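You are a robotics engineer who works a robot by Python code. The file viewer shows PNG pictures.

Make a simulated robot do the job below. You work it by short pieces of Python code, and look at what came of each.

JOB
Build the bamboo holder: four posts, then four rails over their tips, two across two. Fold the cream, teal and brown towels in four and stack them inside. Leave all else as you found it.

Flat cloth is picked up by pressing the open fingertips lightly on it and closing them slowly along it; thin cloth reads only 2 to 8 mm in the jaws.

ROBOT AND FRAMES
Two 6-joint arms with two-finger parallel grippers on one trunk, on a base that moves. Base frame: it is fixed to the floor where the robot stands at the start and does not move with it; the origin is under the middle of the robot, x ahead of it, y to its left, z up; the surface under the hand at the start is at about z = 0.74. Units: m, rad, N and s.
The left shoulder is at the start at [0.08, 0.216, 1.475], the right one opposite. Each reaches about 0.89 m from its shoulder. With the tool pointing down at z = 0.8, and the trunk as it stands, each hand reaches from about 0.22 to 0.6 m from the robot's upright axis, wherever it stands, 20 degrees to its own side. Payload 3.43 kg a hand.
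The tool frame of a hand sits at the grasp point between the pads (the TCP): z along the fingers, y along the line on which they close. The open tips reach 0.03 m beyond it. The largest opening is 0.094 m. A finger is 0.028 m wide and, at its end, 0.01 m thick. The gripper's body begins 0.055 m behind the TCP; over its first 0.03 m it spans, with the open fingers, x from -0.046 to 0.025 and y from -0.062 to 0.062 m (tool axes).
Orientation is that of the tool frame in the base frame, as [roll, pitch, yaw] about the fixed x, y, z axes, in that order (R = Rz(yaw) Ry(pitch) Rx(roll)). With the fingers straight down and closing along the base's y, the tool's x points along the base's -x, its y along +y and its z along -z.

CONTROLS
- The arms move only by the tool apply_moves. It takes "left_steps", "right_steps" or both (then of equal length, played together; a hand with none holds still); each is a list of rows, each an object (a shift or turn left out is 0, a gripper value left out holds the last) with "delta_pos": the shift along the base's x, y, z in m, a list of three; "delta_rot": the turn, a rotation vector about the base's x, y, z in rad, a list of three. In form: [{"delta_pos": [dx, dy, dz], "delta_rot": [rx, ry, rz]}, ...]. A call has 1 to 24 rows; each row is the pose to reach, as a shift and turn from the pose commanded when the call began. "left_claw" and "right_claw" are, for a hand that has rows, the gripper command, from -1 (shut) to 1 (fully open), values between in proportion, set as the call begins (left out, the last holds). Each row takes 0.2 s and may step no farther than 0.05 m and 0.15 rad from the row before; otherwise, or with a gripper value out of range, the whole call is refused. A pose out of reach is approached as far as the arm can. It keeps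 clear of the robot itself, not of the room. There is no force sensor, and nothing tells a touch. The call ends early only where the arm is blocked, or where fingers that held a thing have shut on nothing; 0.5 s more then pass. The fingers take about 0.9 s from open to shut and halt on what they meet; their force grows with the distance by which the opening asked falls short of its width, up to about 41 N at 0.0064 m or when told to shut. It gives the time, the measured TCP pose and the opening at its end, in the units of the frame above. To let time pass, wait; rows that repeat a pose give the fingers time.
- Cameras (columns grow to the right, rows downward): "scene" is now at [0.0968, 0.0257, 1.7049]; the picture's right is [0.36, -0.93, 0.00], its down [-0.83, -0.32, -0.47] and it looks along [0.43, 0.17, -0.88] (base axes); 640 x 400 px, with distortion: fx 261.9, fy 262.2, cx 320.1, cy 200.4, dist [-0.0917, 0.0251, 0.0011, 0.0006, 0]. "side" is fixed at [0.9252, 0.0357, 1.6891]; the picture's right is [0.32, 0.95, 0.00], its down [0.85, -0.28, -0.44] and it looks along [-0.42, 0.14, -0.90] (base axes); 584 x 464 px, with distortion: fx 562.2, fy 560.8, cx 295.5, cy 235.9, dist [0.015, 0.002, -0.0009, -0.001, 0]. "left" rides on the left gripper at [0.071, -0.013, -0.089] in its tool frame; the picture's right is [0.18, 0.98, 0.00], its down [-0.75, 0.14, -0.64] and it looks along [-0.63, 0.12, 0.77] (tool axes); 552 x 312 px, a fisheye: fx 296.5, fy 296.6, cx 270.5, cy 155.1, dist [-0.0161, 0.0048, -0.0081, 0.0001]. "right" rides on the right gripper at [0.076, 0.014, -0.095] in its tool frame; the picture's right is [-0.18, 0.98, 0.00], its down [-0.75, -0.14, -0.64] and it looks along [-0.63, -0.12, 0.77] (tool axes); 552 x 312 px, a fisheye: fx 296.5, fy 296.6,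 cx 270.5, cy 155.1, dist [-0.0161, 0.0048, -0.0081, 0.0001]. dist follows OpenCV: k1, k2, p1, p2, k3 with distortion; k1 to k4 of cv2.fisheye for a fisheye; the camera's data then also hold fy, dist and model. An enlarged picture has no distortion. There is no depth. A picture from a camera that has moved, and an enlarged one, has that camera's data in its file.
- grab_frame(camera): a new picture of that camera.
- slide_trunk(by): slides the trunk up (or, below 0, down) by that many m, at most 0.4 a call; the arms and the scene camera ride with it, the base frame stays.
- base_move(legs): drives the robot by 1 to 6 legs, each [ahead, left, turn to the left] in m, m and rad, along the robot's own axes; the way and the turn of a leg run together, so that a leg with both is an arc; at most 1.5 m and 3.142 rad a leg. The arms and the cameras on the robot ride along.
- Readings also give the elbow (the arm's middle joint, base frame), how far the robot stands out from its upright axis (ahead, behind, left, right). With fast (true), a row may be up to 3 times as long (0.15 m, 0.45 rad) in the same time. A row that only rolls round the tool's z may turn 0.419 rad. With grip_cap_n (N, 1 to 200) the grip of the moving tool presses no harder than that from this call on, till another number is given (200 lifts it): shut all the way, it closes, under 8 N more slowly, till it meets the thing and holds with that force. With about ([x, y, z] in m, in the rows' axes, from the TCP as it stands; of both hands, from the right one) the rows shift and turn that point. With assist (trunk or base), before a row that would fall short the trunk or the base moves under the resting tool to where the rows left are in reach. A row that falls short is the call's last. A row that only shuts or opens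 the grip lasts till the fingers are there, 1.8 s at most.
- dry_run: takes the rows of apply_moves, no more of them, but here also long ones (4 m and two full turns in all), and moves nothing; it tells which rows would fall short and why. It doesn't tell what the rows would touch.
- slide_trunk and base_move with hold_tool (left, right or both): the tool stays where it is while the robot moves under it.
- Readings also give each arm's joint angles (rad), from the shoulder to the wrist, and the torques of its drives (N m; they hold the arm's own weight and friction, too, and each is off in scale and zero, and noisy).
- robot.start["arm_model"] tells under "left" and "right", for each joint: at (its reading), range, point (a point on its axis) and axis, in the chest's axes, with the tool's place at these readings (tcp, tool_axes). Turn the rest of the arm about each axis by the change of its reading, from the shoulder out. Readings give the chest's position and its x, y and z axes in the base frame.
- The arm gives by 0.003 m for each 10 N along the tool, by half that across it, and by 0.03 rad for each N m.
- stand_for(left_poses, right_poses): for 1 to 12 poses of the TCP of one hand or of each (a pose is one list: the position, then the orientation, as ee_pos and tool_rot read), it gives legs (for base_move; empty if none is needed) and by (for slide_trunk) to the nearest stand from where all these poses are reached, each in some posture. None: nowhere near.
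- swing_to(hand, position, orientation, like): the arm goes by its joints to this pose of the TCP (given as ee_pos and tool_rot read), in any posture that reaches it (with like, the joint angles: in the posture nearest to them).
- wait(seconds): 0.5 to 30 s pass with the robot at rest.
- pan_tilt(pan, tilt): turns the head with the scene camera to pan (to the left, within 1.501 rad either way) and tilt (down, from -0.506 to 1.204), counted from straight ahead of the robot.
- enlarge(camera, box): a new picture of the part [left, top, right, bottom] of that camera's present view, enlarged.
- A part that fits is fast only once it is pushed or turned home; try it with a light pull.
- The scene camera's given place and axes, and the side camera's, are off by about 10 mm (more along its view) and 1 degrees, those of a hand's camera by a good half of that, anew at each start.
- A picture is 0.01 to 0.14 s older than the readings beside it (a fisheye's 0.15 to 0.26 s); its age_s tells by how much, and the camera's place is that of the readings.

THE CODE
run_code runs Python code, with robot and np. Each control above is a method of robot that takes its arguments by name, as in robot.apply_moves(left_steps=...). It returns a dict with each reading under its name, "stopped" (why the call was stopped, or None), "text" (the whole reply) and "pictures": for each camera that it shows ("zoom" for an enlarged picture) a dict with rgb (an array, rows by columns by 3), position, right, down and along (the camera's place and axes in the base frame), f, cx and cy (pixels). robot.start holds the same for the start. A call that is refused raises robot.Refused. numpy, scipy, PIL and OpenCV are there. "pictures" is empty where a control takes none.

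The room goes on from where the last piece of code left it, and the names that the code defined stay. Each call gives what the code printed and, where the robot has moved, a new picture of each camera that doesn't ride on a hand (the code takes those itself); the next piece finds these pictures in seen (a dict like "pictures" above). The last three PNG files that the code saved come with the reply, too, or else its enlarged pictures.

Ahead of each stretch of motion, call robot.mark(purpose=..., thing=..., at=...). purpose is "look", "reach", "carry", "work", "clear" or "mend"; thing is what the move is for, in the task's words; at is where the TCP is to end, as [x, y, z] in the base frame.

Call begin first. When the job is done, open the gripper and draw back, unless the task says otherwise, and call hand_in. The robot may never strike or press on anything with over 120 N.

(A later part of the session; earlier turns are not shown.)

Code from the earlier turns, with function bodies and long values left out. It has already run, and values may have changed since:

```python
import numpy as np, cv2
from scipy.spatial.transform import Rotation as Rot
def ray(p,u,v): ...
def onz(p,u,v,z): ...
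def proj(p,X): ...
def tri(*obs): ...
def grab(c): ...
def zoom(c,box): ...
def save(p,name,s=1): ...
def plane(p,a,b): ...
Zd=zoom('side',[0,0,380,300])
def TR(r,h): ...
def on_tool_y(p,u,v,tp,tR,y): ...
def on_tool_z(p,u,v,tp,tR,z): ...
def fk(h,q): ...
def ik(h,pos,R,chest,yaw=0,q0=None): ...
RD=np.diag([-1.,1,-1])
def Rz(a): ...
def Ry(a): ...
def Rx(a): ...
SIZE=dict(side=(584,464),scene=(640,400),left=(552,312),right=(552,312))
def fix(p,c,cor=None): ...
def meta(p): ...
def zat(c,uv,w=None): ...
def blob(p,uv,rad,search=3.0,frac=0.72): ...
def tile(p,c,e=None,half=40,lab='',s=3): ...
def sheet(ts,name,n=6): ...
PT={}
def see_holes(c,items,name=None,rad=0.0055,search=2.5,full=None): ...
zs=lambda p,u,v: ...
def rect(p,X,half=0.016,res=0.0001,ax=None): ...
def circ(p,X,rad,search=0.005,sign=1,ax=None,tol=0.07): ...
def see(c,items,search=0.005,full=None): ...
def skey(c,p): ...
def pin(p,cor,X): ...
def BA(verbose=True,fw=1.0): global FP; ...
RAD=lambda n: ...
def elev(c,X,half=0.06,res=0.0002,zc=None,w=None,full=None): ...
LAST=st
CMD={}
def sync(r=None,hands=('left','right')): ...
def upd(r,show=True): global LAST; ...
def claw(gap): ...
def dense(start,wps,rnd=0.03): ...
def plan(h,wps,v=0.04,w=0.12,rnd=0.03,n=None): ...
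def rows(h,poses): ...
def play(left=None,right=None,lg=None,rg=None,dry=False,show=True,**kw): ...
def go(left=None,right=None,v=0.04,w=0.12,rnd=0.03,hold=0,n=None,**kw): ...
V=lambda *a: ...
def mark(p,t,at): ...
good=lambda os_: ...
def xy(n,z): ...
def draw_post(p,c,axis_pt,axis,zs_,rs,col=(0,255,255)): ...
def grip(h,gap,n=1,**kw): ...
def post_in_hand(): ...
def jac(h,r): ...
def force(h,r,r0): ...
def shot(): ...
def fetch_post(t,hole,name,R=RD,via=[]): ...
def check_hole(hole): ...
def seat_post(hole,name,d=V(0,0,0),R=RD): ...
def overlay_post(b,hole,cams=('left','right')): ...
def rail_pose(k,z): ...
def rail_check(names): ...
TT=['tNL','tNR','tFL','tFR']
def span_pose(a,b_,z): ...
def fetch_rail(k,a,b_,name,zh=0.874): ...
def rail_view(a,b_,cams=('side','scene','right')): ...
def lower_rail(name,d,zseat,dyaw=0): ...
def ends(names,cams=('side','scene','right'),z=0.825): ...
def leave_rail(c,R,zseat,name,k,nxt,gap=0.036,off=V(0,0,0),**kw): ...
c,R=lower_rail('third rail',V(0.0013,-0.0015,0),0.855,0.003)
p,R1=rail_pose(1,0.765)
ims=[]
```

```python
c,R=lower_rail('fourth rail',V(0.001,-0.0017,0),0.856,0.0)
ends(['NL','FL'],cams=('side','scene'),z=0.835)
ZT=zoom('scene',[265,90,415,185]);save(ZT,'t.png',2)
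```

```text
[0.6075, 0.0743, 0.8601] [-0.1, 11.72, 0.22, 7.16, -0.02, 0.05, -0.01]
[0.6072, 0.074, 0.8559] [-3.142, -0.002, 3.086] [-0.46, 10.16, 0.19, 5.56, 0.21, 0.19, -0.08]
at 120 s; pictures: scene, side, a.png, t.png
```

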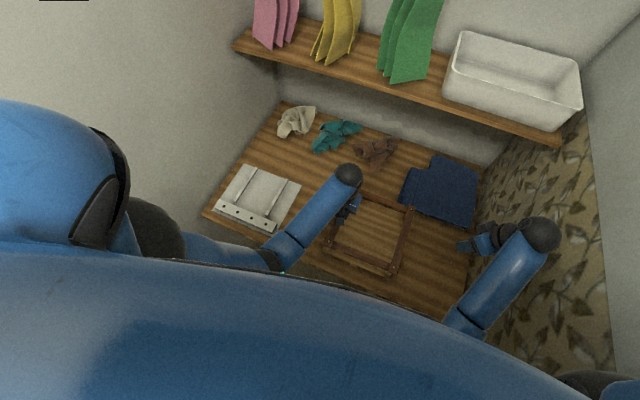

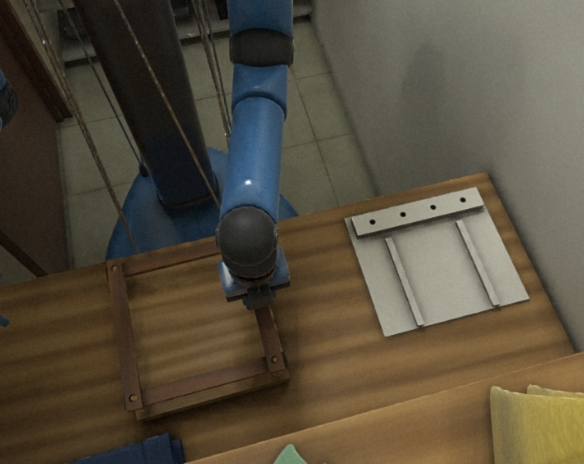

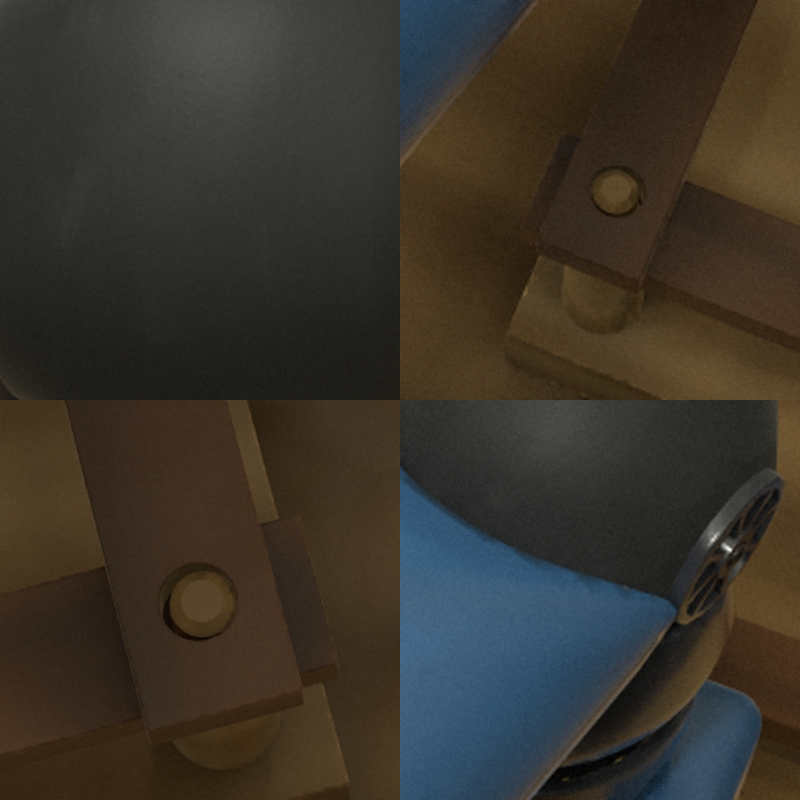

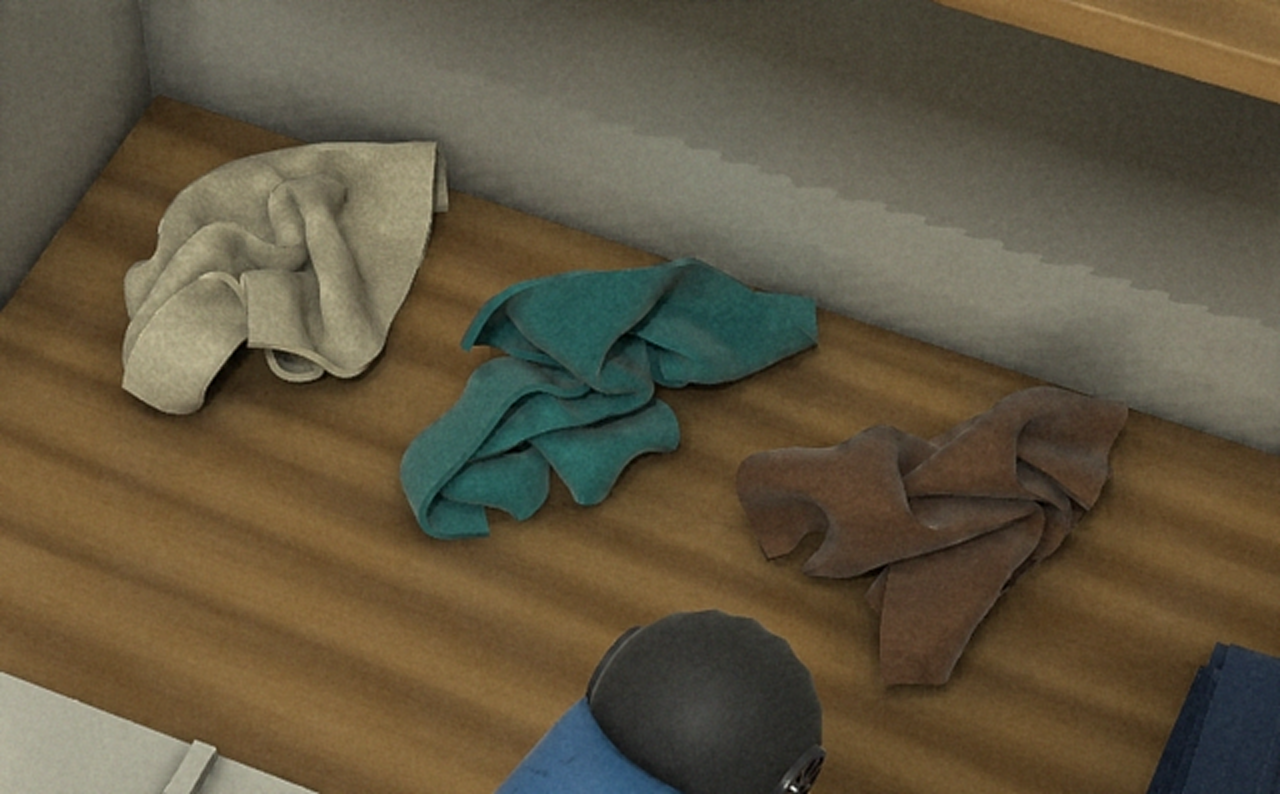

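```python
Zg=zoom('side',[0,0,380,300])
save(np.hstack([cv2.resize(Zd['rgb'],None,fx=1.4,fy=1.4,interpolation=cv2.INTER_CUBIC),cv2.resize(Zg['rgb'],None,fx=1.4,fy=1.4,interpolation=cv2.INTER_CUBIC)]),'a.png')
D=fix(grab('side'),'side')
for uv in [(0,286),(300,213),(486,174),(583,352),(530,260)]: print(uv,onz(D,*uv,0.743))
```

```text
(0, 286) [ 0.4068 -0.3555  0.743 ]
(300, 213) [0.4359 0.2028 0.743 ]
(486, 174) [0.4698 0.5796 0.743 ]
(583, 352) [0.8432 0.5727 0.743 ]
(530, 260) [0.6629 0.5712 0.743 ]
at 120 s; pictures: a.png
```

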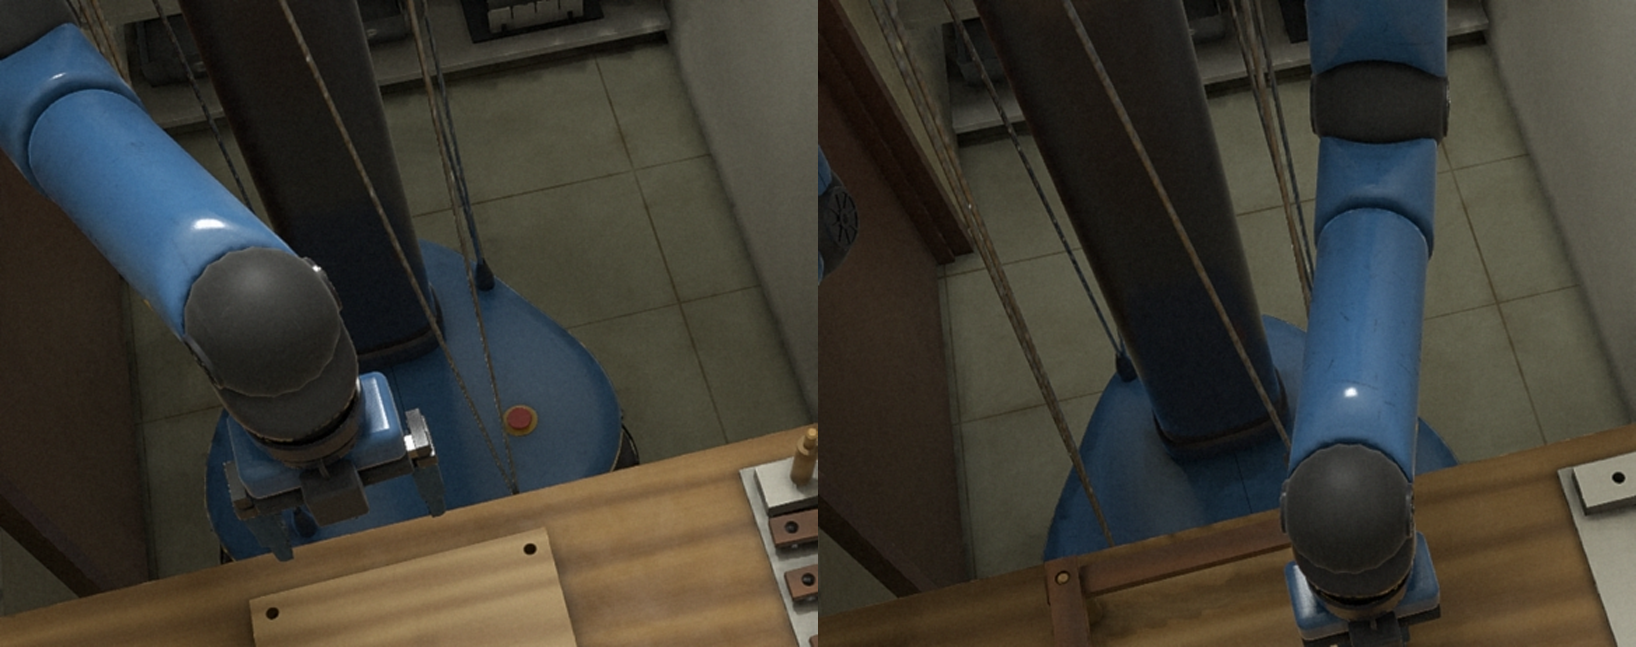

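```python
A=fix(Zd,'side');B=fix(Zg,'side');k=1/1.4
def mirror(p,bx):
    q=dict(p);M=V(1,-1,1)
    for a in ('right','down','along'): q[a]=p[a]*M
    q['position']=(p['position']-V(bx,0,0))*M;return q
def shift(p,bx):
    q=dict(p);q['position']=p['position']-V(bx,0,0);return q
print('rear anchor',tri((A,484*k,265*k),(mirror(B,0.143),306*k,355*k)))
print('front anchor',tri((A,515*k,492*k),(mirror(A,0),301*k,512*k)))
pl=lambda p,a,b:plane(p,V(*a)*k,V(*b)*k)
def line(P1,P2,z):
    (n1,c1),(n2,c2)=P1,P2;return np.linalg.solve([n1[:2],n2[:2]],[c1-n1[2]*z,c2-n2[2]*z])
for z in (0.3,0.74,1.0,1.2):
    print(z,line(pl(A,(283,0),(515,490)),pl(shift(B,0.143),(250,0),(470,440)),z),line(pl(shift(B,0.143),(250,0),(470,440)),pl(mirror(B,0.143),(52,0),(295,542)),z),line(pl(shift(B,0.143),(410,0),(490,310)),pl(mirror(B,0.143),(70,0),(295,542)),z))
print('column front',tri((A,400*k,355*k),(shift(B,0.143),412*k,446*k)))
```

```text
rear anchor (array([-1.5616,  0.3119, -1.5246]), [0.0172, 0.0172])
front anchor (array([0.5381, 0.0681, 0.979 ]), [0.0145, 0.0145])
0.3 [0.3214 0.1215] [0.3432 0.1246] [0.5224 0.106 ]
0.74 [0.2606 0.0662] [0.4027 0.0863] [0.3166 0.102 ]
1.0 [0.2246 0.0336] [0.4379 0.0637] [0.195  0.0996]
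1.2 [0.197  0.0085] [0.465  0.0463] [0.1015 0.0978]
column front (array([-0.0256,  0.007 ,  0.3342]), [0.009, 0.009])
at 120 s; pictures: none, as the robot has not moved
```

```python
import os;print(sorted(os.listdir('.'))[:12],len(os.listdir('.')))
for z in (0.2,0.3):
    print(z,'FR anchor',onz(A,305*k,533*k,z),'RL',onz(A,484*k,285*k,z),'RR',onz(shift(B,0.143),308*k,375*k,z),'left rim',onz(A,620*k,430*k,z),'right rim',onz(A,208*k,480*k,z))
```

```text
['.link', '.mark', '.new', '.shown', 'a.png', 'e.png', 'h.png', 'l.png', 'now.json', 'pics', 'printed.txt', 'r.png'] 17
0.2 FR anchor [ 0.1213 -0.1758  0.2   ] RL [-0.1988  0.163   0.2   ] RR [-0.2691 -0.1208  0.2   ] left rim [0.1045 0.2793 0.2   ] right rim [-0.0014 -0.2872  0.2   ]
0.3 FR anchor [ 0.1749 -0.1615  0.3   ] RL [-0.1237  0.1546  0.3   ] RR [-0.1989 -0.1101  0.3   ] left rim [0.1592 0.2631 0.3   ] right rim [ 0.0604 -0.2654  0.3   ]
at 120 s; pictures: none, as the robot has not moved
```

```python
S=fix(grab('scene'),'scene');ZTf=fix(ZT,'scene');D=fix(grab('side'),'side')
print('back corner',onz(ZTf,158/2,96/2,0.743),onz(ZTf,1279/2,452/2,0.743),'left wall',onz(ZTf,0,312/2,0.743))
Zs=zoom('scene',[225,20,385,120]);save(Zs,'a.png',2);Zs=fix(Zs,'scene')
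a=[proj(S,sum(ray(ZTf,*uv))) for uv in [(975/2,0),(1279/2,72/2)]]
n1,c1=plane(ZTf,(1010/2,0),(1279/2,68/2));n2,c2=plane(D,(190,461),(583,352))
for y in (-0.1,0.1,0.4): print('shelf edge',y,np.linalg.solve([[n1[0],n1[2]],[n2[0],n2[2]]],[c1-n1[1]*y,c2-n2[1]*y]))
TZ=0.743
RT3=Rz(np.radians(-3.0))
def boxd(P,lo,hi):
    d=np.maximum(lo-P,P-hi);return np.linalg.norm(np.maximum(d,0),axis=1)+np.minimum(d.max(1),0)
HC=(PT['hNL']+PT['hNR']+PT['hFL']+PT['hFR'])/4
def body_pts(h,p,R,pts,gap=0.04):
    out=[];lab=[]
    def cap(a,b,r,l,n=6):
        for t in np.linspace(0,1,n): out.append(np.r_[a+(b-a)*t,r]);lab.append(l)
    cap(pts[1],pts[3],0.06,'upper');cap(pts[3],pts[5],0.052,'fore');cap(pts[5],p+R@V(0,0,-0.12),0.045,'wrist',3)
    for x in (-0.04,0.019):
        for y in (-0.056,0.056):
            for z in (-0.061,-0.11): out.append(np.r_[p+R@V(x,y,z),0.008]);lab.append('body')
    cam=V(0.083,-0.015,-0.103) if h=='left' else V(0.075,0.014,-0.095)
    out.append(np.r_[p+R@cam,0.028]);lab.append('cam')
    for s in (-1,1):
        for x in (-0.01,0.01):
            out.append(np.r_[p+R@V(x,s*(gap/2+0.014),-0.04),0.012]);lab.append('finger')
            out.append(np.r_[p+R@V(x,s*(gap/2+0.009),0),0.009]);lab.append('finger')
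            out.append(np.r_[p+R@V(x,s*(gap/2+0.005),0.026),0.005]);lab.append('tip')
    return np.array(out),lab
def clear(B,lab):
    P=B[:,:3];r=B[:,3];Q=P@RT3;res={}
    Hq=(P-V(HC[0],HC[1],0))@RT3
    hd=np.min([boxd(Hq,V(-.125,s*.108-.012,0.74),V(.125,s*.108+.012,0.842)) for s in(-1,1)]+[boxd(Hq,V(s*.108-.012,-.125,0.74),V(s*.108+.012,.125,0.842)) for s in(-1,1)],axis=0)
    D_={'shelf':boxd(Q,V(0.857,-1,1.138),V(1.2,1,1.9)),'lwall':0.603-Q[:,1],'rwall':Q[:,1]+0.38,'back':1.088-Q[:,0],'holder':hd,'table':np.where(np.array(lab)=='tip',1,boxd(Q,V(0.425,-1,0.70),V(1.2,1,TZ)))}
    for k_,d in D_.items(): i=(d-r).argmin();res[k_]=(round(float((d-r)[i]),3),lab[i])
    return res
def chk(h,poses,chest=None,yaw=None,gap=0.04,lim=0.03,name=''):
    chest=V(*LAST['chest position']) if chest is None else chest
    yaw=np.arctan2(LAST['chest axes'][0][1],LAST['chest axes'][0][0]) if yaw is None else yaw
    q=LAST[h+'_joint angles'];worst={};emax=0;Bs=[];qs=[]
    for p,R in poses:
        q,e,pts=ik(h,p,R,chest,yaw,q);emax=max(emax,e);B,lab=body_pts(h,p,R,pts,gap);Bs.append(B);qs.append(q)
        for k_,v in clear(B,lab).items():
            if k_ not in worst or v[0]<worst[k_][0]: worst[k_]=v
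    print(name,h,'ik err %.3f'%emax,'q end',q.round(2),{k_:v for k_,v in worst.items() if v[0]<lim})
    return Bs
def tool(yaw=0,tilt=0,az=0):
    # tool down with the given yaw, then its fingers leaned by tilt toward the azimuth az (deg)
    a=np.radians(az);return Rot.from_rotvec(V(np.sin(a),-np.cos(a),0)*np.radians(tilt)).as_matrix()@Rz(np.radians(yaw))@RD
print(tool(0,30,0)[:,2])
ch=V(0.21,0.2,1.28)
chk('left',[(V(0.73,0.30,0.92),tool(0,25))],ch,0);chk('right',[(V(0.72,-0.03,0.95),tool(10,35,10))],ch,0)
for t in (20,30,40): chk('left',[(V(0.97,0.43,0.775),tool(0,t))],ch,0)
print((V(0.47,0.58,0)@RT3),(V(0.663,0.571,0)@RT3))
```

```text
back corner [1.1272 0.5377 0.743 ] [ 1.0922 -0.1382  0.743 ] left wall [0.9409 0.5513 0.743 ]
shelf edge -0.1 [0.85   1.1616]
shelf edge 0.1 [0.8615 1.1534]
shelf edge 0.4 [0.8788 1.1411]
[ 0.5    0.    -0.866]
 left ik err 0.000 q end [-0.32  0.19  0.    2.08 -0.14 -1.84  0.25] {}
 right ik err 0.000 q end [ 0.11  0.08  0.    2.27  0.16 -1.75 -0.2 ] {}
 left ik err 0.001 q end [ 0.02  0.99  0.    0.22  0.01 -0.86 -0.03] {'table': (0.02, 'finger')}
 left ik err 0.000 q end [ 0.03  0.73  0.    0.7   0.02 -0.9  -0.03] {'table': (0.018, 'finger')}
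 left ik err 0.000 q end [ 0.03  0.61  0.    0.85  0.02 -0.76 -0.04] {'table': (0.017, 'finger')}
[0.439  0.6038 0.    ] [0.6322 0.6049 0.    ]
at 120 s; pictures: a.png
```

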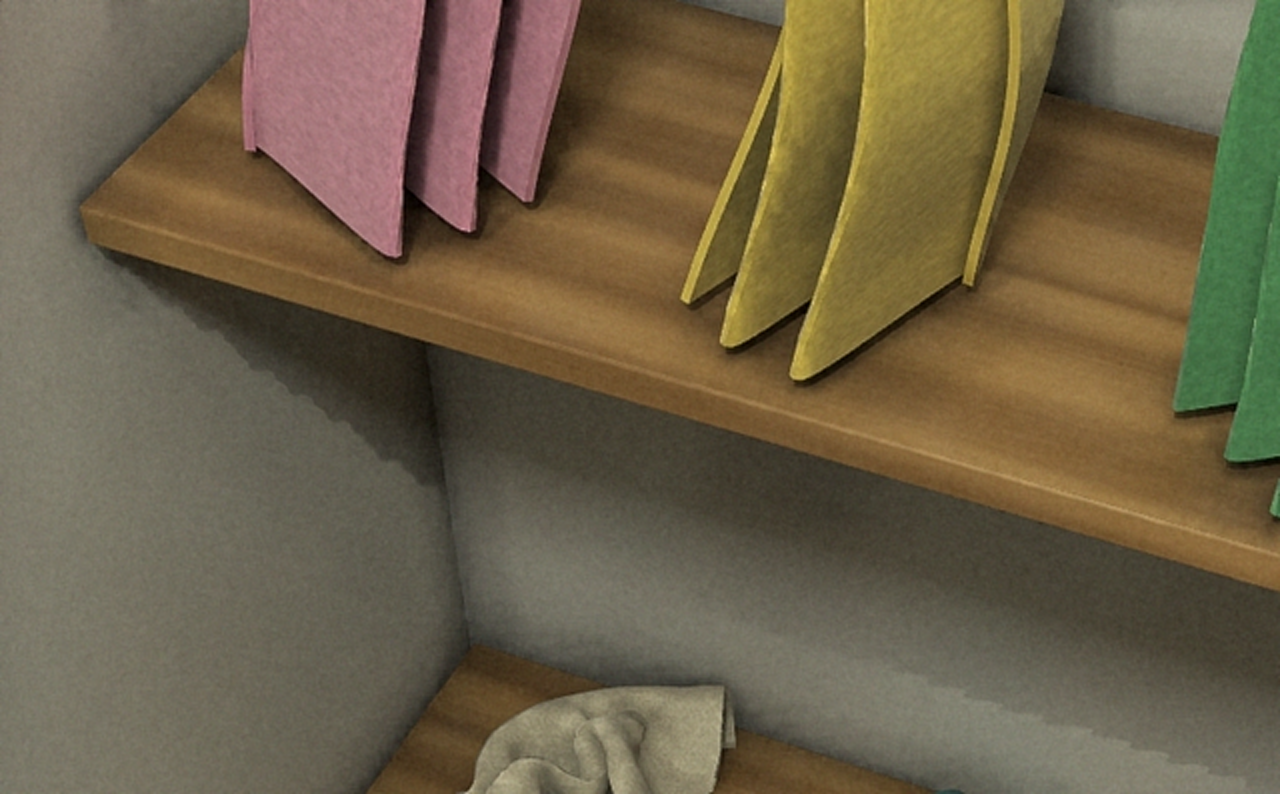

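```python
n1,c1=plane(Zs,(85/2,211/2),(1279/2,549/2));n3,c3=plane(Zs,(90/2,241/2),(1279/2,589/2))
for y in (0.1,0.3,0.5):
    x,z=np.linalg.solve([[n1[0],n1[2]],[n2[0],n2[2]]],[c1-n1[1]*y,c2-n2[1]*y]);print(y,x,z,'under',(c3-n3[0]*x-n3[1]*y)/n3[2])
Lw=[(c+V(0,0,0.92),R),(V(0.62,0.11,1.04),tool(0,25))];Rw=[(V(0.60,-0.25,1.07),tool(10,35,10))]
CM=dict(CMD);CMD['left']=(c+V(0,0,0.856),R)
chk('left',plan('left',Lw,n=6));chk('right',plan('right',Rw,n=6));CMD.update(CM)
r=go(left=Lw,right=Rw,dry=True)
```

```text
0.1 0.8625498929930752 1.1621406581360139 under 1.1462491327840114
0.3 0.8748062823794585 1.1602561599781829 under 1.1455734397325184
0.5 0.8870626717658417 1.158371661820352 under 1.1448977466810253
 left ik err 0.000 q end [-0.33  0.07  0.    2.21 -0.14 -1.86  0.26] {'holder': (0.011, 'tip')}
 right ik err 0.000 q end [ 0.2  -0.06  0.    2.41  0.22 -1.77 -0.27] {'rwall': (0.028, 'fore')}
every row is in reach
at 120 s; pictures: scene, side
```

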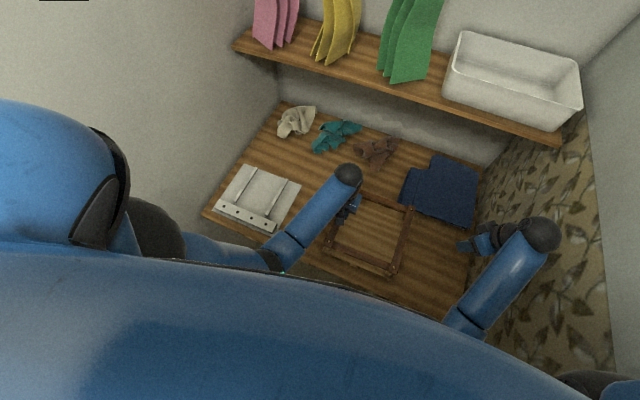

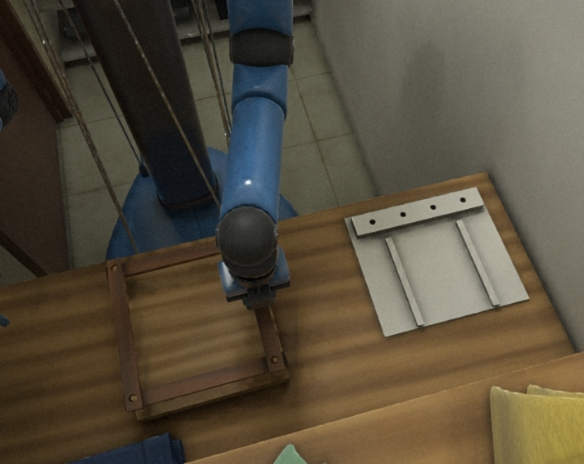

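```python
SA={n:fix(zat('scene',uv,60),'scene') for n,uv in dict(cream=(296,122),teal=(336,136),brown=(376,152)).items()}
mark('clear','fourth rail',V(0.62,0.11,1.04))
go(left=[(c+V(0,0,0.856),R)],n=2,lg=0.04,show=False)
go(left=Lw,right=Rw,v=0.045,rnd=0.03)
mark('reach','cream towel',V(0.687,0.31,0.915))
r=upd(robot.base_move(legs=[[0.067,0.2,0]]));print(r['robot x, y, heading'],r['chest position'])
if not r['stopped']: r=upd(robot.slide_trunk(by=-0.125));print(r['text'])
sync()
```

```text
t=122.3 stopped: None
  left [0.6193 0.11   1.0409] [3.14  0.44  3.136] gap 0.0397
  right [ 0.5996 -0.2496  1.0701] [ 3.142  0.609 -2.969] gap 0.0401
t=124.5 stopped: None
  left [0.687  0.3035 1.0402] [3.14  0.438 3.133] gap 0.0397
  right [ 0.6661 -0.0559  1.0704] [-3.14   0.607 -2.971] gap 0.0401
[0.2085, 0.1974, -0.005] [0.2105, 0.1959, 1.4052]
t=126.6 stopped: None
  left [0.6866 0.3017 0.9162] [3.14  0.44  3.131] gap 0.0397
  right [ 0.666  -0.0577  0.9461] [-3.142  0.609 -2.971] gap 0.0401
time_s: 126.6
left_ee_pos: [0.6866, 0.3017, 0.9162]
left_tool_rot: [3.14, 0.44, 3.131]
left_finger_gap: 0.0397
left_joint angles: [-0.33, 0.07, 0.0, 2.217, -0.145, -1.866, 0.253]
left_joint torques: [-0.05, 8.86, 0.15, 6.25, -0.09, 0.51, 0.03]
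left_elbow: [0.35, 0.389, 0.921]
right_ee_pos: [0.666, -0.0577, 0.9461]
right_tool_rot: [-3.142, 0.609, -2.971]
right_finger_gap: 0.0401
right_joint angles: [0.204, -0.058, 0.0, 2.412, 0.218, -1.775, -0.272]
right_joint torques: [-0.87, 6.15, 0.25, 4.13, 0.26, 0.76, -0.17]
right_elbow: [0.305, -0.025, 0.916]
trunk travel left (down, up): [-0.612, 0.228]
robot x, y, heading: [0.2085, 0.197, -0.005]
stands out: [0.5, 0.37, 0.33, 0.33]
chest position: [0.2101, 0.194, 1.2802]
chest axes: [[1.0, -0.0057, -0.0001], [0.0057, 1.0, 0.0001], [0.0001, -0.0001, 1.0]]
head pan, tilt: [0.367, 1.086]
at 127 s; pictures: scene, side, 576_zoom.png, 577_zoom.png, 578_zoom.png
```

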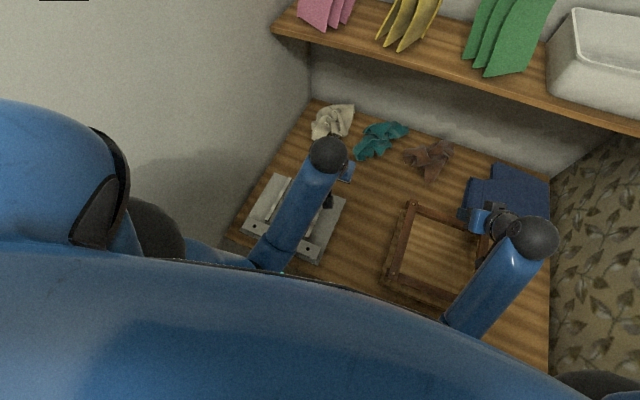

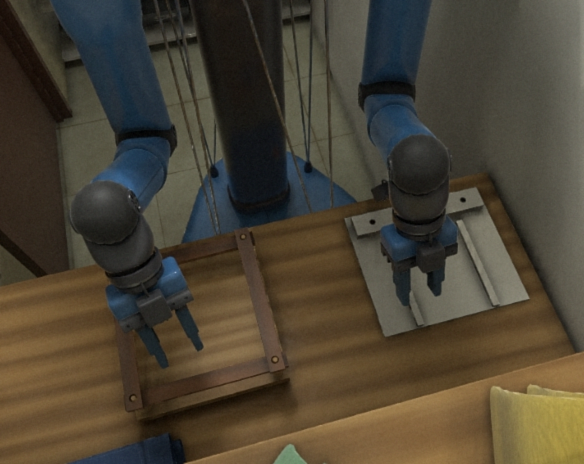

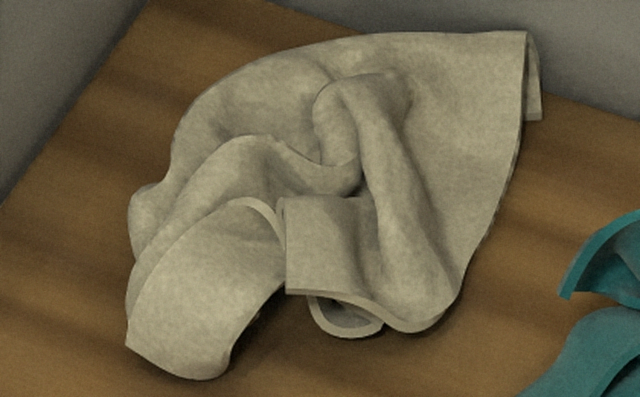

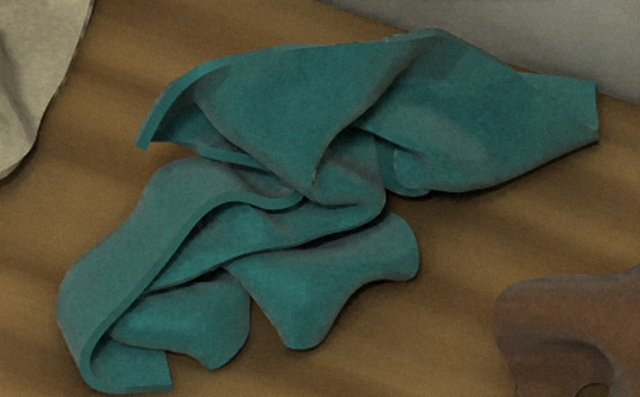

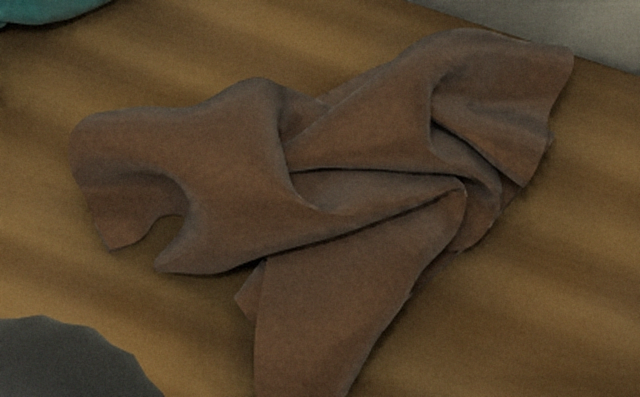

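```python
def zw(c,X,size):
    f=fix(grab(c),c);uv=proj(f,X);w=int(size/np.linalg.norm(X-f['position'])*f['f'])
    w=min(w,SIZE[c][1]-2) if c in('left','right') else w
    return fix(zat(c,uv,w),c)
def grid(im,step=100):
    im=im.copy()
    for x in range(0,im.shape[1],step): cv2.line(im,(x,0),(x,6),(0,255,255),1);cv2.putText(im,str(x),(x+2,16),0,0.35,(0,255,255),1)
    for y in range(step,im.shape[0],step): cv2.line(im,(0,y),(6,y),(0,255,255),1);cv2.putText(im,str(y),(8,y+4),0,0.35,(0,255,255),1)
    return im
def bright(im,g=None):
    m=np.percentile(im.max(2),97);g=g or min(2.5,215/m);return np.clip(im.astype(np.float32)*g,0,255).astype(np.uint8)
def out(p,name,s=2): save(grid(cv2.resize(bright(p['rgb']),None,fx=s,fy=s,interpolation=cv2.INTER_CUBIC)),name)
def px(p,u,v,s=2): return (p,(u+.5)/s-.5,(v+.5)/s-.5)
Xc=V(1.0,0.42,0.77)
C1=zw('scene',Xc,0.30);C2=zw('left',Xc,0.28);C3=zw('right',Xc,0.28)
out(C1,'c1.png');out(C2,'c2.png');out(C3,'c3.png')
PT.update({n:V(*PT['h'+n[1:]][:2],0.8405) for n in TT})
oc,tc=see('scene',['tNL','tFL'],0.003)
for o in oc: print(o[0],o[2],round(float(o[4]),2),onz(fix(o[1],o[0]),*o[3],PT[o[2]][2])-PT[o[2]])
```

```text
scene tNL 0.68 [ 0.0028 -0.0008  0.    ]
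scene tFL 0.53 [0.003 0.    0.   ]
at 127 s; pictures: c1.png, c2.png, c3.png
```

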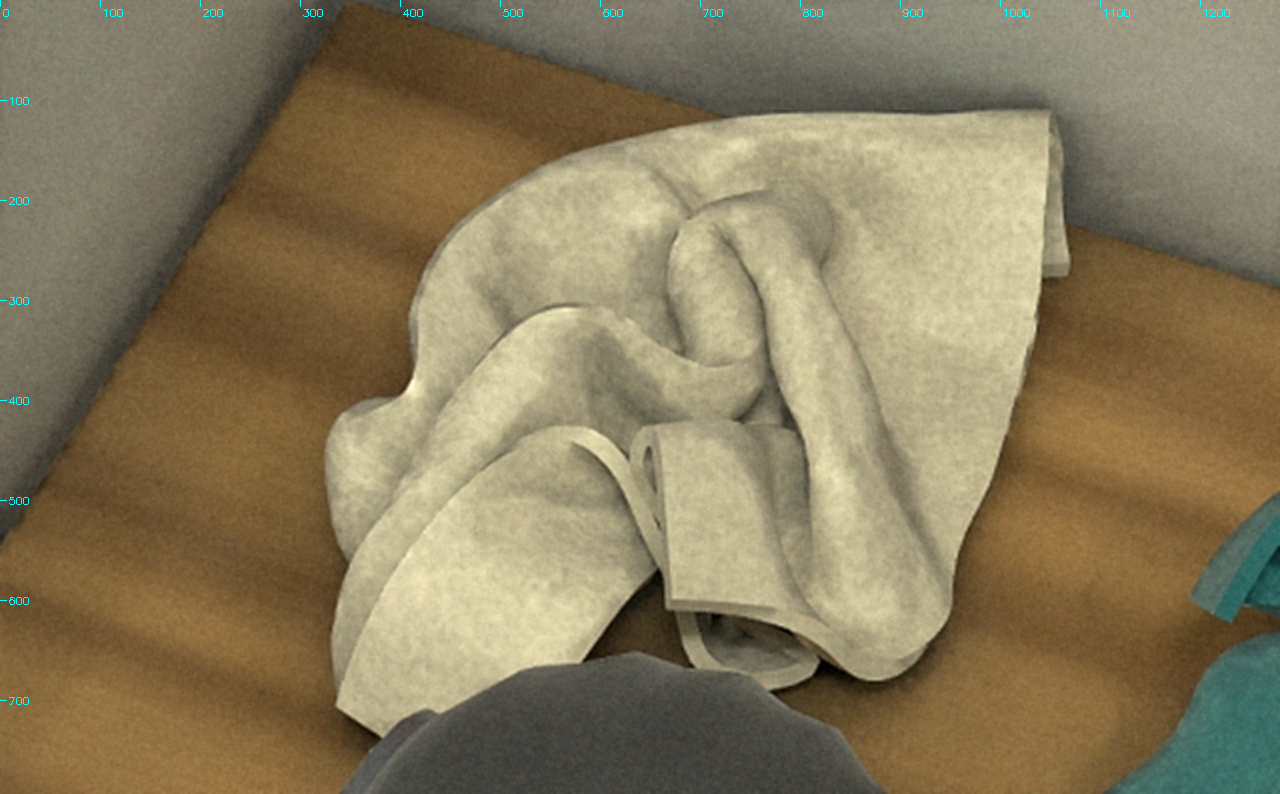

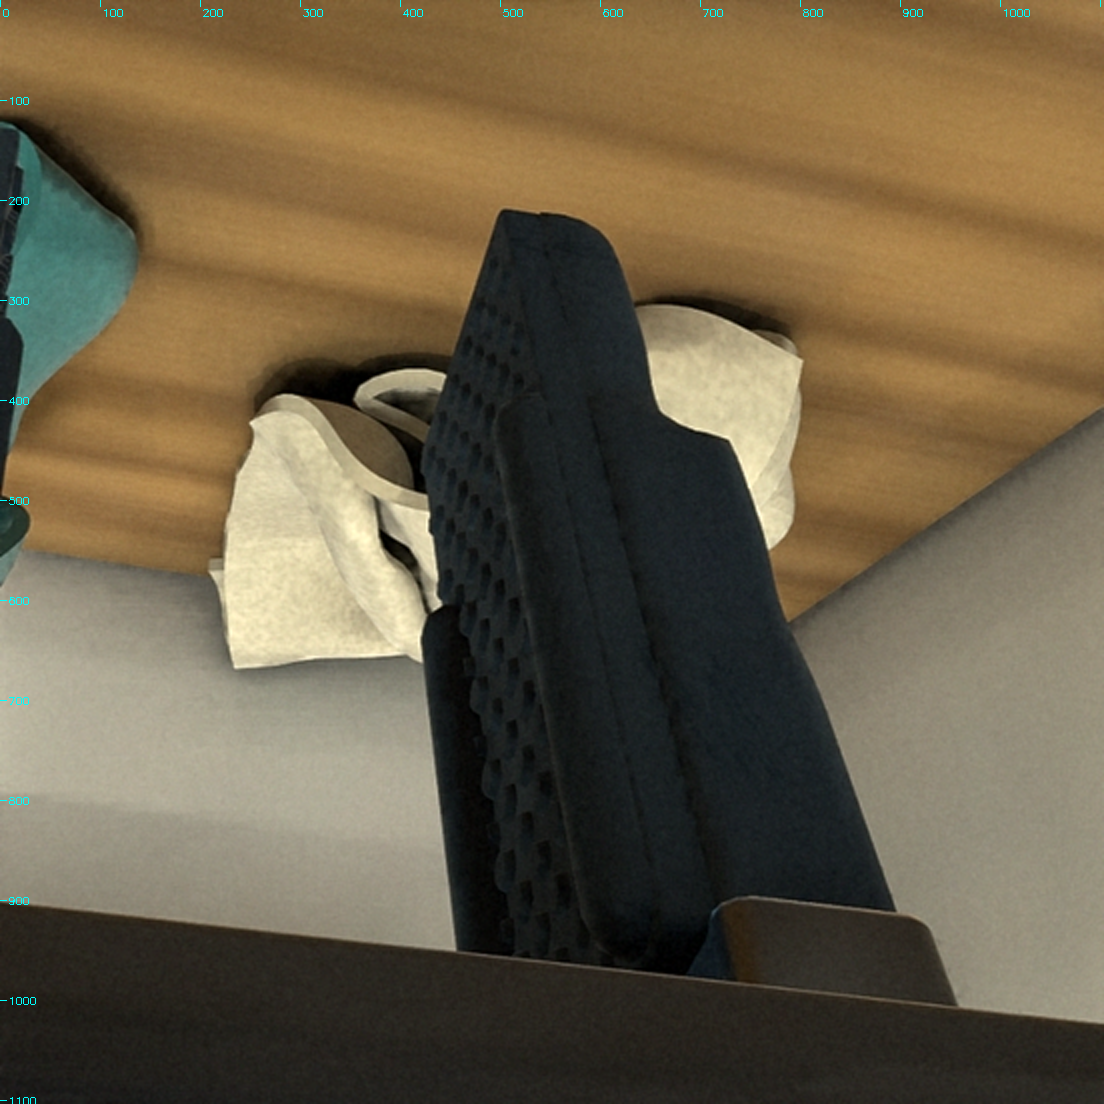

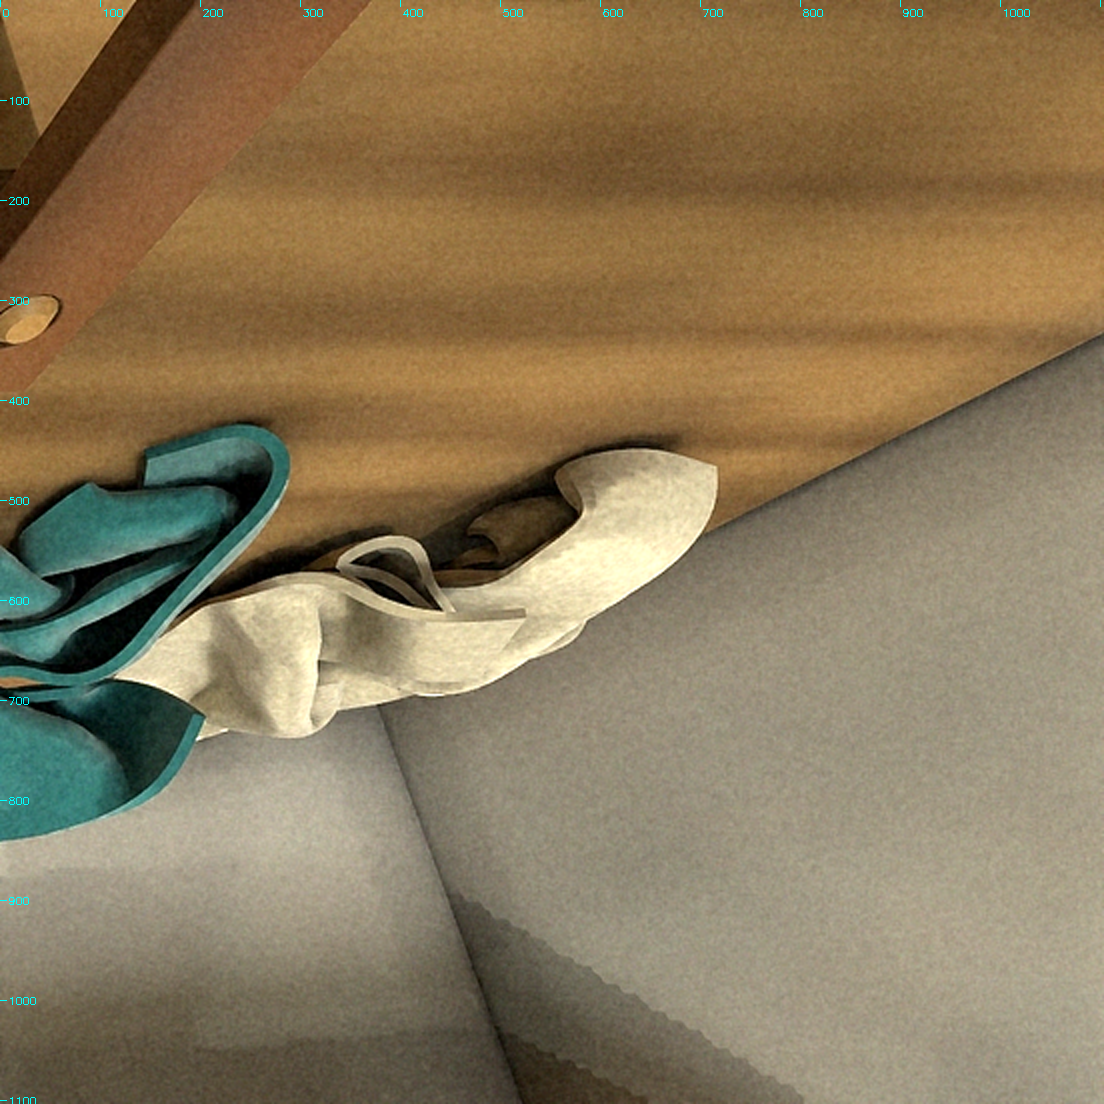

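```python
sa=SA['cream']
for n,ob in dict(A=[px(C1,667,602),px(C3,524,617),(sa,287,291)],D=[px(C1,338,705),px(C3,716,467),px(C2,802,360),(sa,126,345)],
  peak=[px(C1,1049,111),px(C2,233,667),(sa,526,32)],B=[px(C1,1069,268),px(C2,209,566),(sa,541,117)],
  Afold=[px(C1,655,426),(sa,283,198),px(C3,445,693)],Aedge=[px(C1,770,607),(sa,338,294),px(C3,410,612)],dip=[px(C1,875,678),(sa,410,331),px(C2,285,396)],
  arc=[px(C1,575,430),(sa,250,199)],loop=[px(C1,818,660),px(C3,337,567),px(C2,356,392)]).items():
    print(n,*tri(*ob))
```

```text
A [0.9238 0.3894 0.799 ] [0.0013, 0.0012, 0.0018]
D [0.9075 0.46   0.7553] [0.001, 0.0007, 0.0007, 0.0013]
peak [1.1228 0.3597 0.7707] [0.0011, 0.0003, 0.001]
B [1.1037 0.3459 0.7433] [0.0012, 0.0005, 0.0016]
Afold [0.9688 0.4066 0.8033] [0.002, 0.0041, 0.006]
Aedge [0.9443 0.3735 0.7825] [0.0009, 0.0032, 0.0023]
dip [0.9526 0.3476 0.7594] [0.0022, 0.001, 0.0027]
arc [0.9746 0.4283 0.786 ] [0.0008, 0.0008]
loop [0.9588 0.3642 0.7535] [0.0006, 0.0013, 0.0018]
at 127 s; pictures: none, as the robot has not moved
```

```python
def pl(p,a,b,s=2): return plane(p,px(p,*a,s)[1:],px(p,*b,s)[1:])[0]
def edge_dir(*ns,hint):
    d=np.linalg.svd(np.array(ns))[2][-1];return d*np.sign(d@hint)
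def U(v): v=np.array(v,float);return v/np.linalg.norm(v)
e1=edge_dir(pl(C1,(667,602),(663,480)),pl(C3,(524,620),(470,678)),hint=V(1,0,0))
e2=edge_dir(pl(C1,(667,602),(760,606)),pl(C3,(524,619),(440,619)),pl(sa,(287,291),(335,294),1),hint=V(0,-1,0))
nA=U(np.cross(e2,e1));print(e1,e2,e1@e2,nA,U(e1+e2))
def frame(z,y):
    z=U(z);y=U(y-(y@z)*z);return np.stack([np.cross(y,z),y,z],1)
CA=V(0.9238,0.3894,0.799)
for cz in (1.28,1.25,1.22):
  for z in (V(0.8,0.3,-0.5),V(0.8,0.45,-0.45),V(0.85,0.35,-0.35)):
    Rg=frame(z,-nA);G=CA+0.022*U(e1+e2)-0.018*Rg[:,2]
    print(cz,U(z),Rg[:,0],end=' ');chk('right',[(G,Rg)],V(0.21,0.194,cz),gap=0.035)
```

```text
[0.9284 0.3483 0.1291] [ 0.5923 -0.6914 -0.4137] 0.2557259012594005 [ 0.0567 -0.4764  0.8774] [ 0.9596 -0.2165 -0.1795]
1.28 [ 0.8081  0.303  -0.5051] [ 0.0301 -0.8776 -0.4785]  right ik err 0.009 q end [-0.62  0.9   0.    0.22 -1.16 -0.23  0.3 ] {'table': (0.028, 'finger')}
1.28 [ 0.7826  0.4402 -0.4402] [ 0.2116 -0.8531 -0.4769]  right ik err 0.007 q end [-0.58  0.88  0.    0.22 -1.89 -0.05  0.9 ] {'table': (0.026, 'finger')}
1.28 [ 0.8642  0.3558 -0.3558] [ 0.1583 -0.8634 -0.479 ]  right ik err 0.013 q end [-0.62  0.85  0.    0.22 -2.1  -0.22  1.16] {'table': (0.017, 'cam')}
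1.25 [ 0.8081  0.303  -0.5051] [ 0.0301 -0.8776 -0.4785]  right ik err 0.000 q end [-0.62  0.81  0.    0.49 -0.7  -0.35 -0.19] {'table': (0.028, 'finger')}
1.25 [ 0.7826  0.4402 -0.4402] [ 0.2116 -0.8531 -0.4769]  right ik err 0.000 q end [-0.58  0.75  0.    0.55 -0.26 -0.2  -0.73] {'table': (0.026, 'finger')}
1.25 [ 0.8642  0.3558 -0.3558] [ 0.1583 -0.8634 -0.479 ]  right ik err 0.000 q end [-0.62  0.79  0.    0.41 -1.54 -0.21  0.59] {'table': (0.017, 'cam')}
1.22 [ 0.8081  0.303  -0.5051] [ 0.0301 -0.8776 -0.4785]  right ik err 0.000 q end [-0.62  0.75  0.    0.72 -0.5  -0.49 -0.4 ] {'table': (0.028, 'finger')}
1.22 [ 0.7826  0.4402 -0.4402] [ 0.2116 -0.8531 -0.4769]  right ik err 0.000 q end [-0.58  0.7   0.    0.76 -0.15 -0.35 -0.84] {'table': (0.026, 'finger')}
1.22 [ 0.8642  0.3558 -0.3558] [ 0.1583 -0.8634 -0.479 ]  right ik err 0.000 q end [-0.62  0.7   0.    0.69 -0.83 -0.29 -0.14] {'table': (0.017, 'cam')}
at 127 s; pictures: none, as the robot has not moved
```

```python
Zh=zoom('side',[120,0,420,260]);out(Zh,'a.png',2);out(Zg,'b.png',2)
```

```text
at 127 s; pictures: a.png, b.png
```

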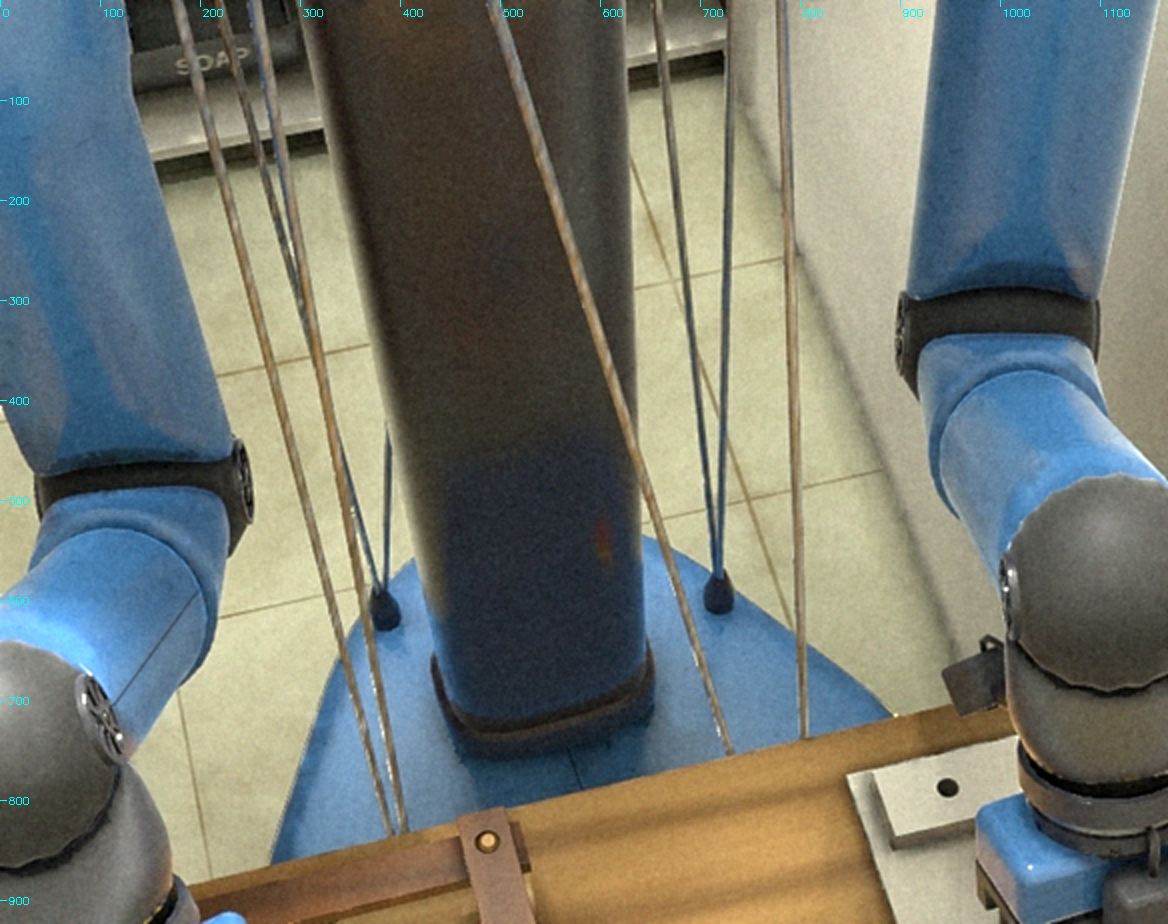

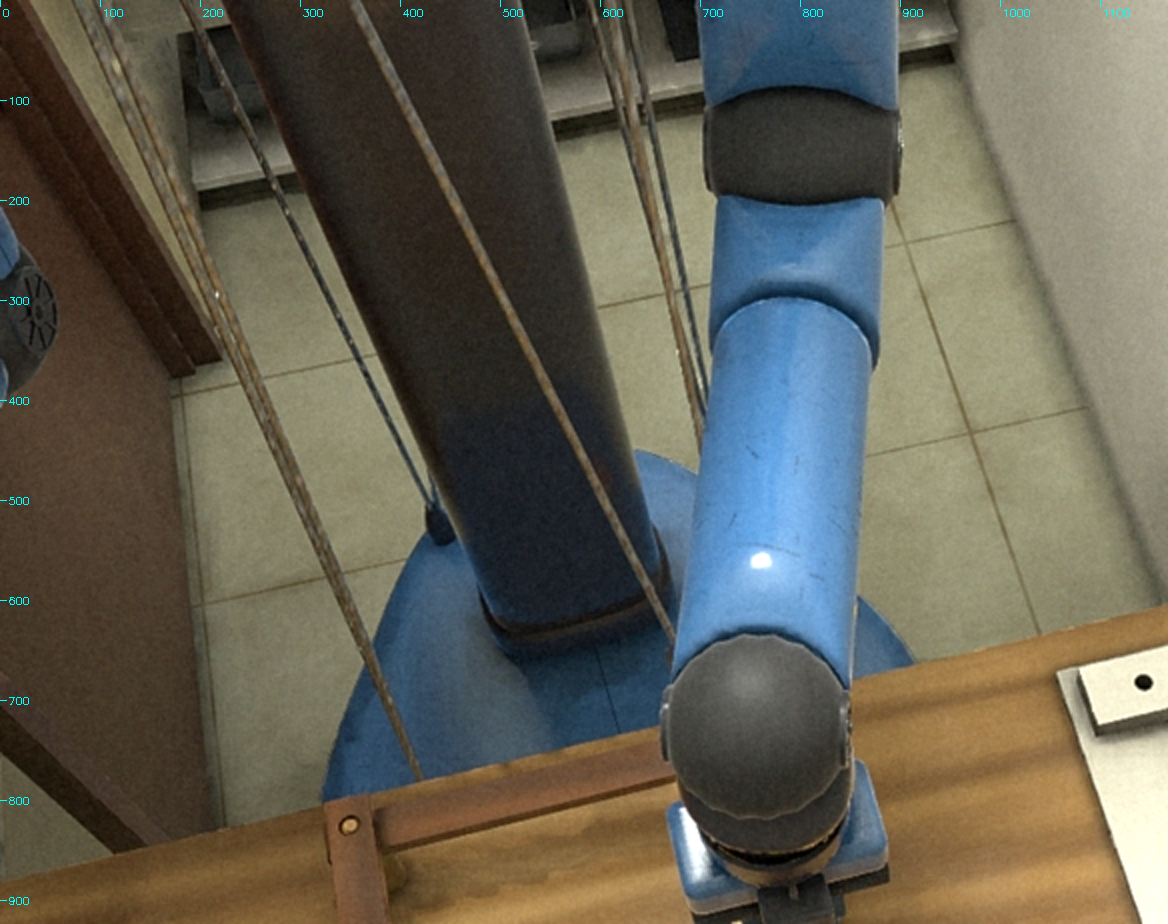

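```python
def rel(p,b):
    q=dict(fix(p,'side'));q['position']=q['position']-V(*b,0);return q
N=rel(Zh,(0.21,0.195));Bq=rel(Zg,(0.143,0.0))
P_=lambda p,a,b:plane(p,px(p,*a)[1:],px(p,*b)[1:])
print('RR anchor',tri(px(N,385,610),px(Bq,440,525)))
for z in (0.3,0.74,1.0):
    print(z,'FL',line(P_(N,(492,0),(732,752)),P_(Bq,(355,0),(670,635)),z),'FR',line(P_(N,(255,0),(404,832)),P_(Bq,(95,0),(420,775)),z),line(P_(N,(178,0),(392,832)),P_(Bq,(78,0),(418,775)),z))
```

```text
RR anchor (array([-0.2148, -0.1089,  0.2937]), [0.001, 0.001])
0.3 FL [0.2302 0.1041] FR [ 0.1406 -0.1626] [ 0.1475 -0.1616]
0.74 FL [0.0857 0.039 ] FR [ 0.0895 -0.1367] [ 0.0331 -0.1497]
1.0 FL [0.0002 0.0006] FR [ 0.0592 -0.1214] [-0.0345 -0.1426]
at 127 s; pictures: none, as the robot has not moved
```

```python
bis=U(e1+e2)
RA=frame(V(0.79,0.24,-0.56),-nA);GA=CA+0.014*bis-0.017*RA[:,2]
print(GA,RA.T)
def pair(BL,BR):
    d=[(np.linalg.norm(a[:,None,:3]-b[None,:,:3],axis=2)-a[:,None,3]-b[None,:,3]).min() for a,b in zip(BL,BR)];print('  arms apart',np.round(min(d),3),'at',int(np.argmin(d)))
CM=dict(CMD)
for h in CMD: CMD[h]=(CM[h][0]+V(0.06,0,0),CM[h][1])
Lw=[(V(0.79,0.475,0.90),tool(0,25))];Rw=[(V(0.80,0.16,0.92),frame(V(0.72,0.2,-0.66),V(0,1,-0.4))),(GA-0.06*RA[:,2],RA),(GA,RA)]
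ch=V(0.27,0.194,1.28)
pair(chk('left',plan('left',Lw,n=12),ch),chk('right',plan('right',Rw,n=12),ch));CMD.update(CM)
```

```text
[0.9238 0.3823 0.806 ] [[-0.0681 -0.8786 -0.4727]
 [-0.6069  0.4125 -0.6793]
 [ 0.7919  0.2406 -0.5613]]
 left ik err 0.000 q end [ 0.19  0.12  0.    2.09  0.08 -1.78 -0.15] {'lwall': (0.023, 'body')}
 right ik err 0.000 q end [-0.72  0.6   0.    0.83 -0.64 -0.59 -0.17] {}
  arms apart 0.022 at 9
at 127 s; pictures: none, as the robot has not moved
```

```python
mark('reach','cream towel',GA)
r=upd(robot.base_move(legs=[[0.06,0,0]]));print(r['robot x, y, heading'],r['chest position']);sync()
assert not r['stopped']
Lw=[(V(0.79,0.475,0.915),tool(0,25))];Rw=[(V(0.80,0.16,0.92),frame(V(0.72,0.2,-0.66),V(0,1,-0.4))),(GA-0.055*RA[:,2],RA)]
r=go(left=Lw,right=Rw+[(GA,RA)],dry=True)
if 'every row' in r['text']:
    go(left=Lw,right=Rw,v=0.04,rnd=0.05,rg=0.036)
    def ghost(p,h,G,Rg,gap,col=(255,0,0)):
        q=dict(p);im=p['rgb'].copy()
        for s in(-1,1):
            P=[G+Rg@V(x,s*gap/2,z) for x,z in((-.014,0),(-.014,.03),(.014,.03),(.014,0))]
            cv2.polylines(im,[proj(p,np.array(P)).round().astype(np.int32)],False,col,1)
        q['rgb']=im;return q
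    C4=zw('right',CA,0.13);C5=zw('left',V(0.92,0.42,0.77),0.2)
    out(ghost(C4,'right',GA,RA,0.036),'c1.png',1.5);out(ghost(C5,'right',GA,RA,0.036),'c2.png',1.5)
```

```text
t=128.2 stopped: None
  left [0.7482 0.3014 0.915 ] [3.14  0.438 3.133] gap 0.0397
  right [ 0.7277 -0.058   0.9448] [ 3.142  0.607 -2.97 ] gap 0.0401
[0.2702, 0.1948, 0.001] [0.2723, 0.1937, 1.2801]
every row is in reach
t=131.4 stopped: None
  left [0.7885 0.4755 0.9153] [3.142 0.438 3.14 ] gap 0.0397
  right [0.8786 0.3694 0.8377] [-2.26   0.489 -1.644] gap 0.0361
at 131 s; pictures: scene, side, c1.png, c2.png
```

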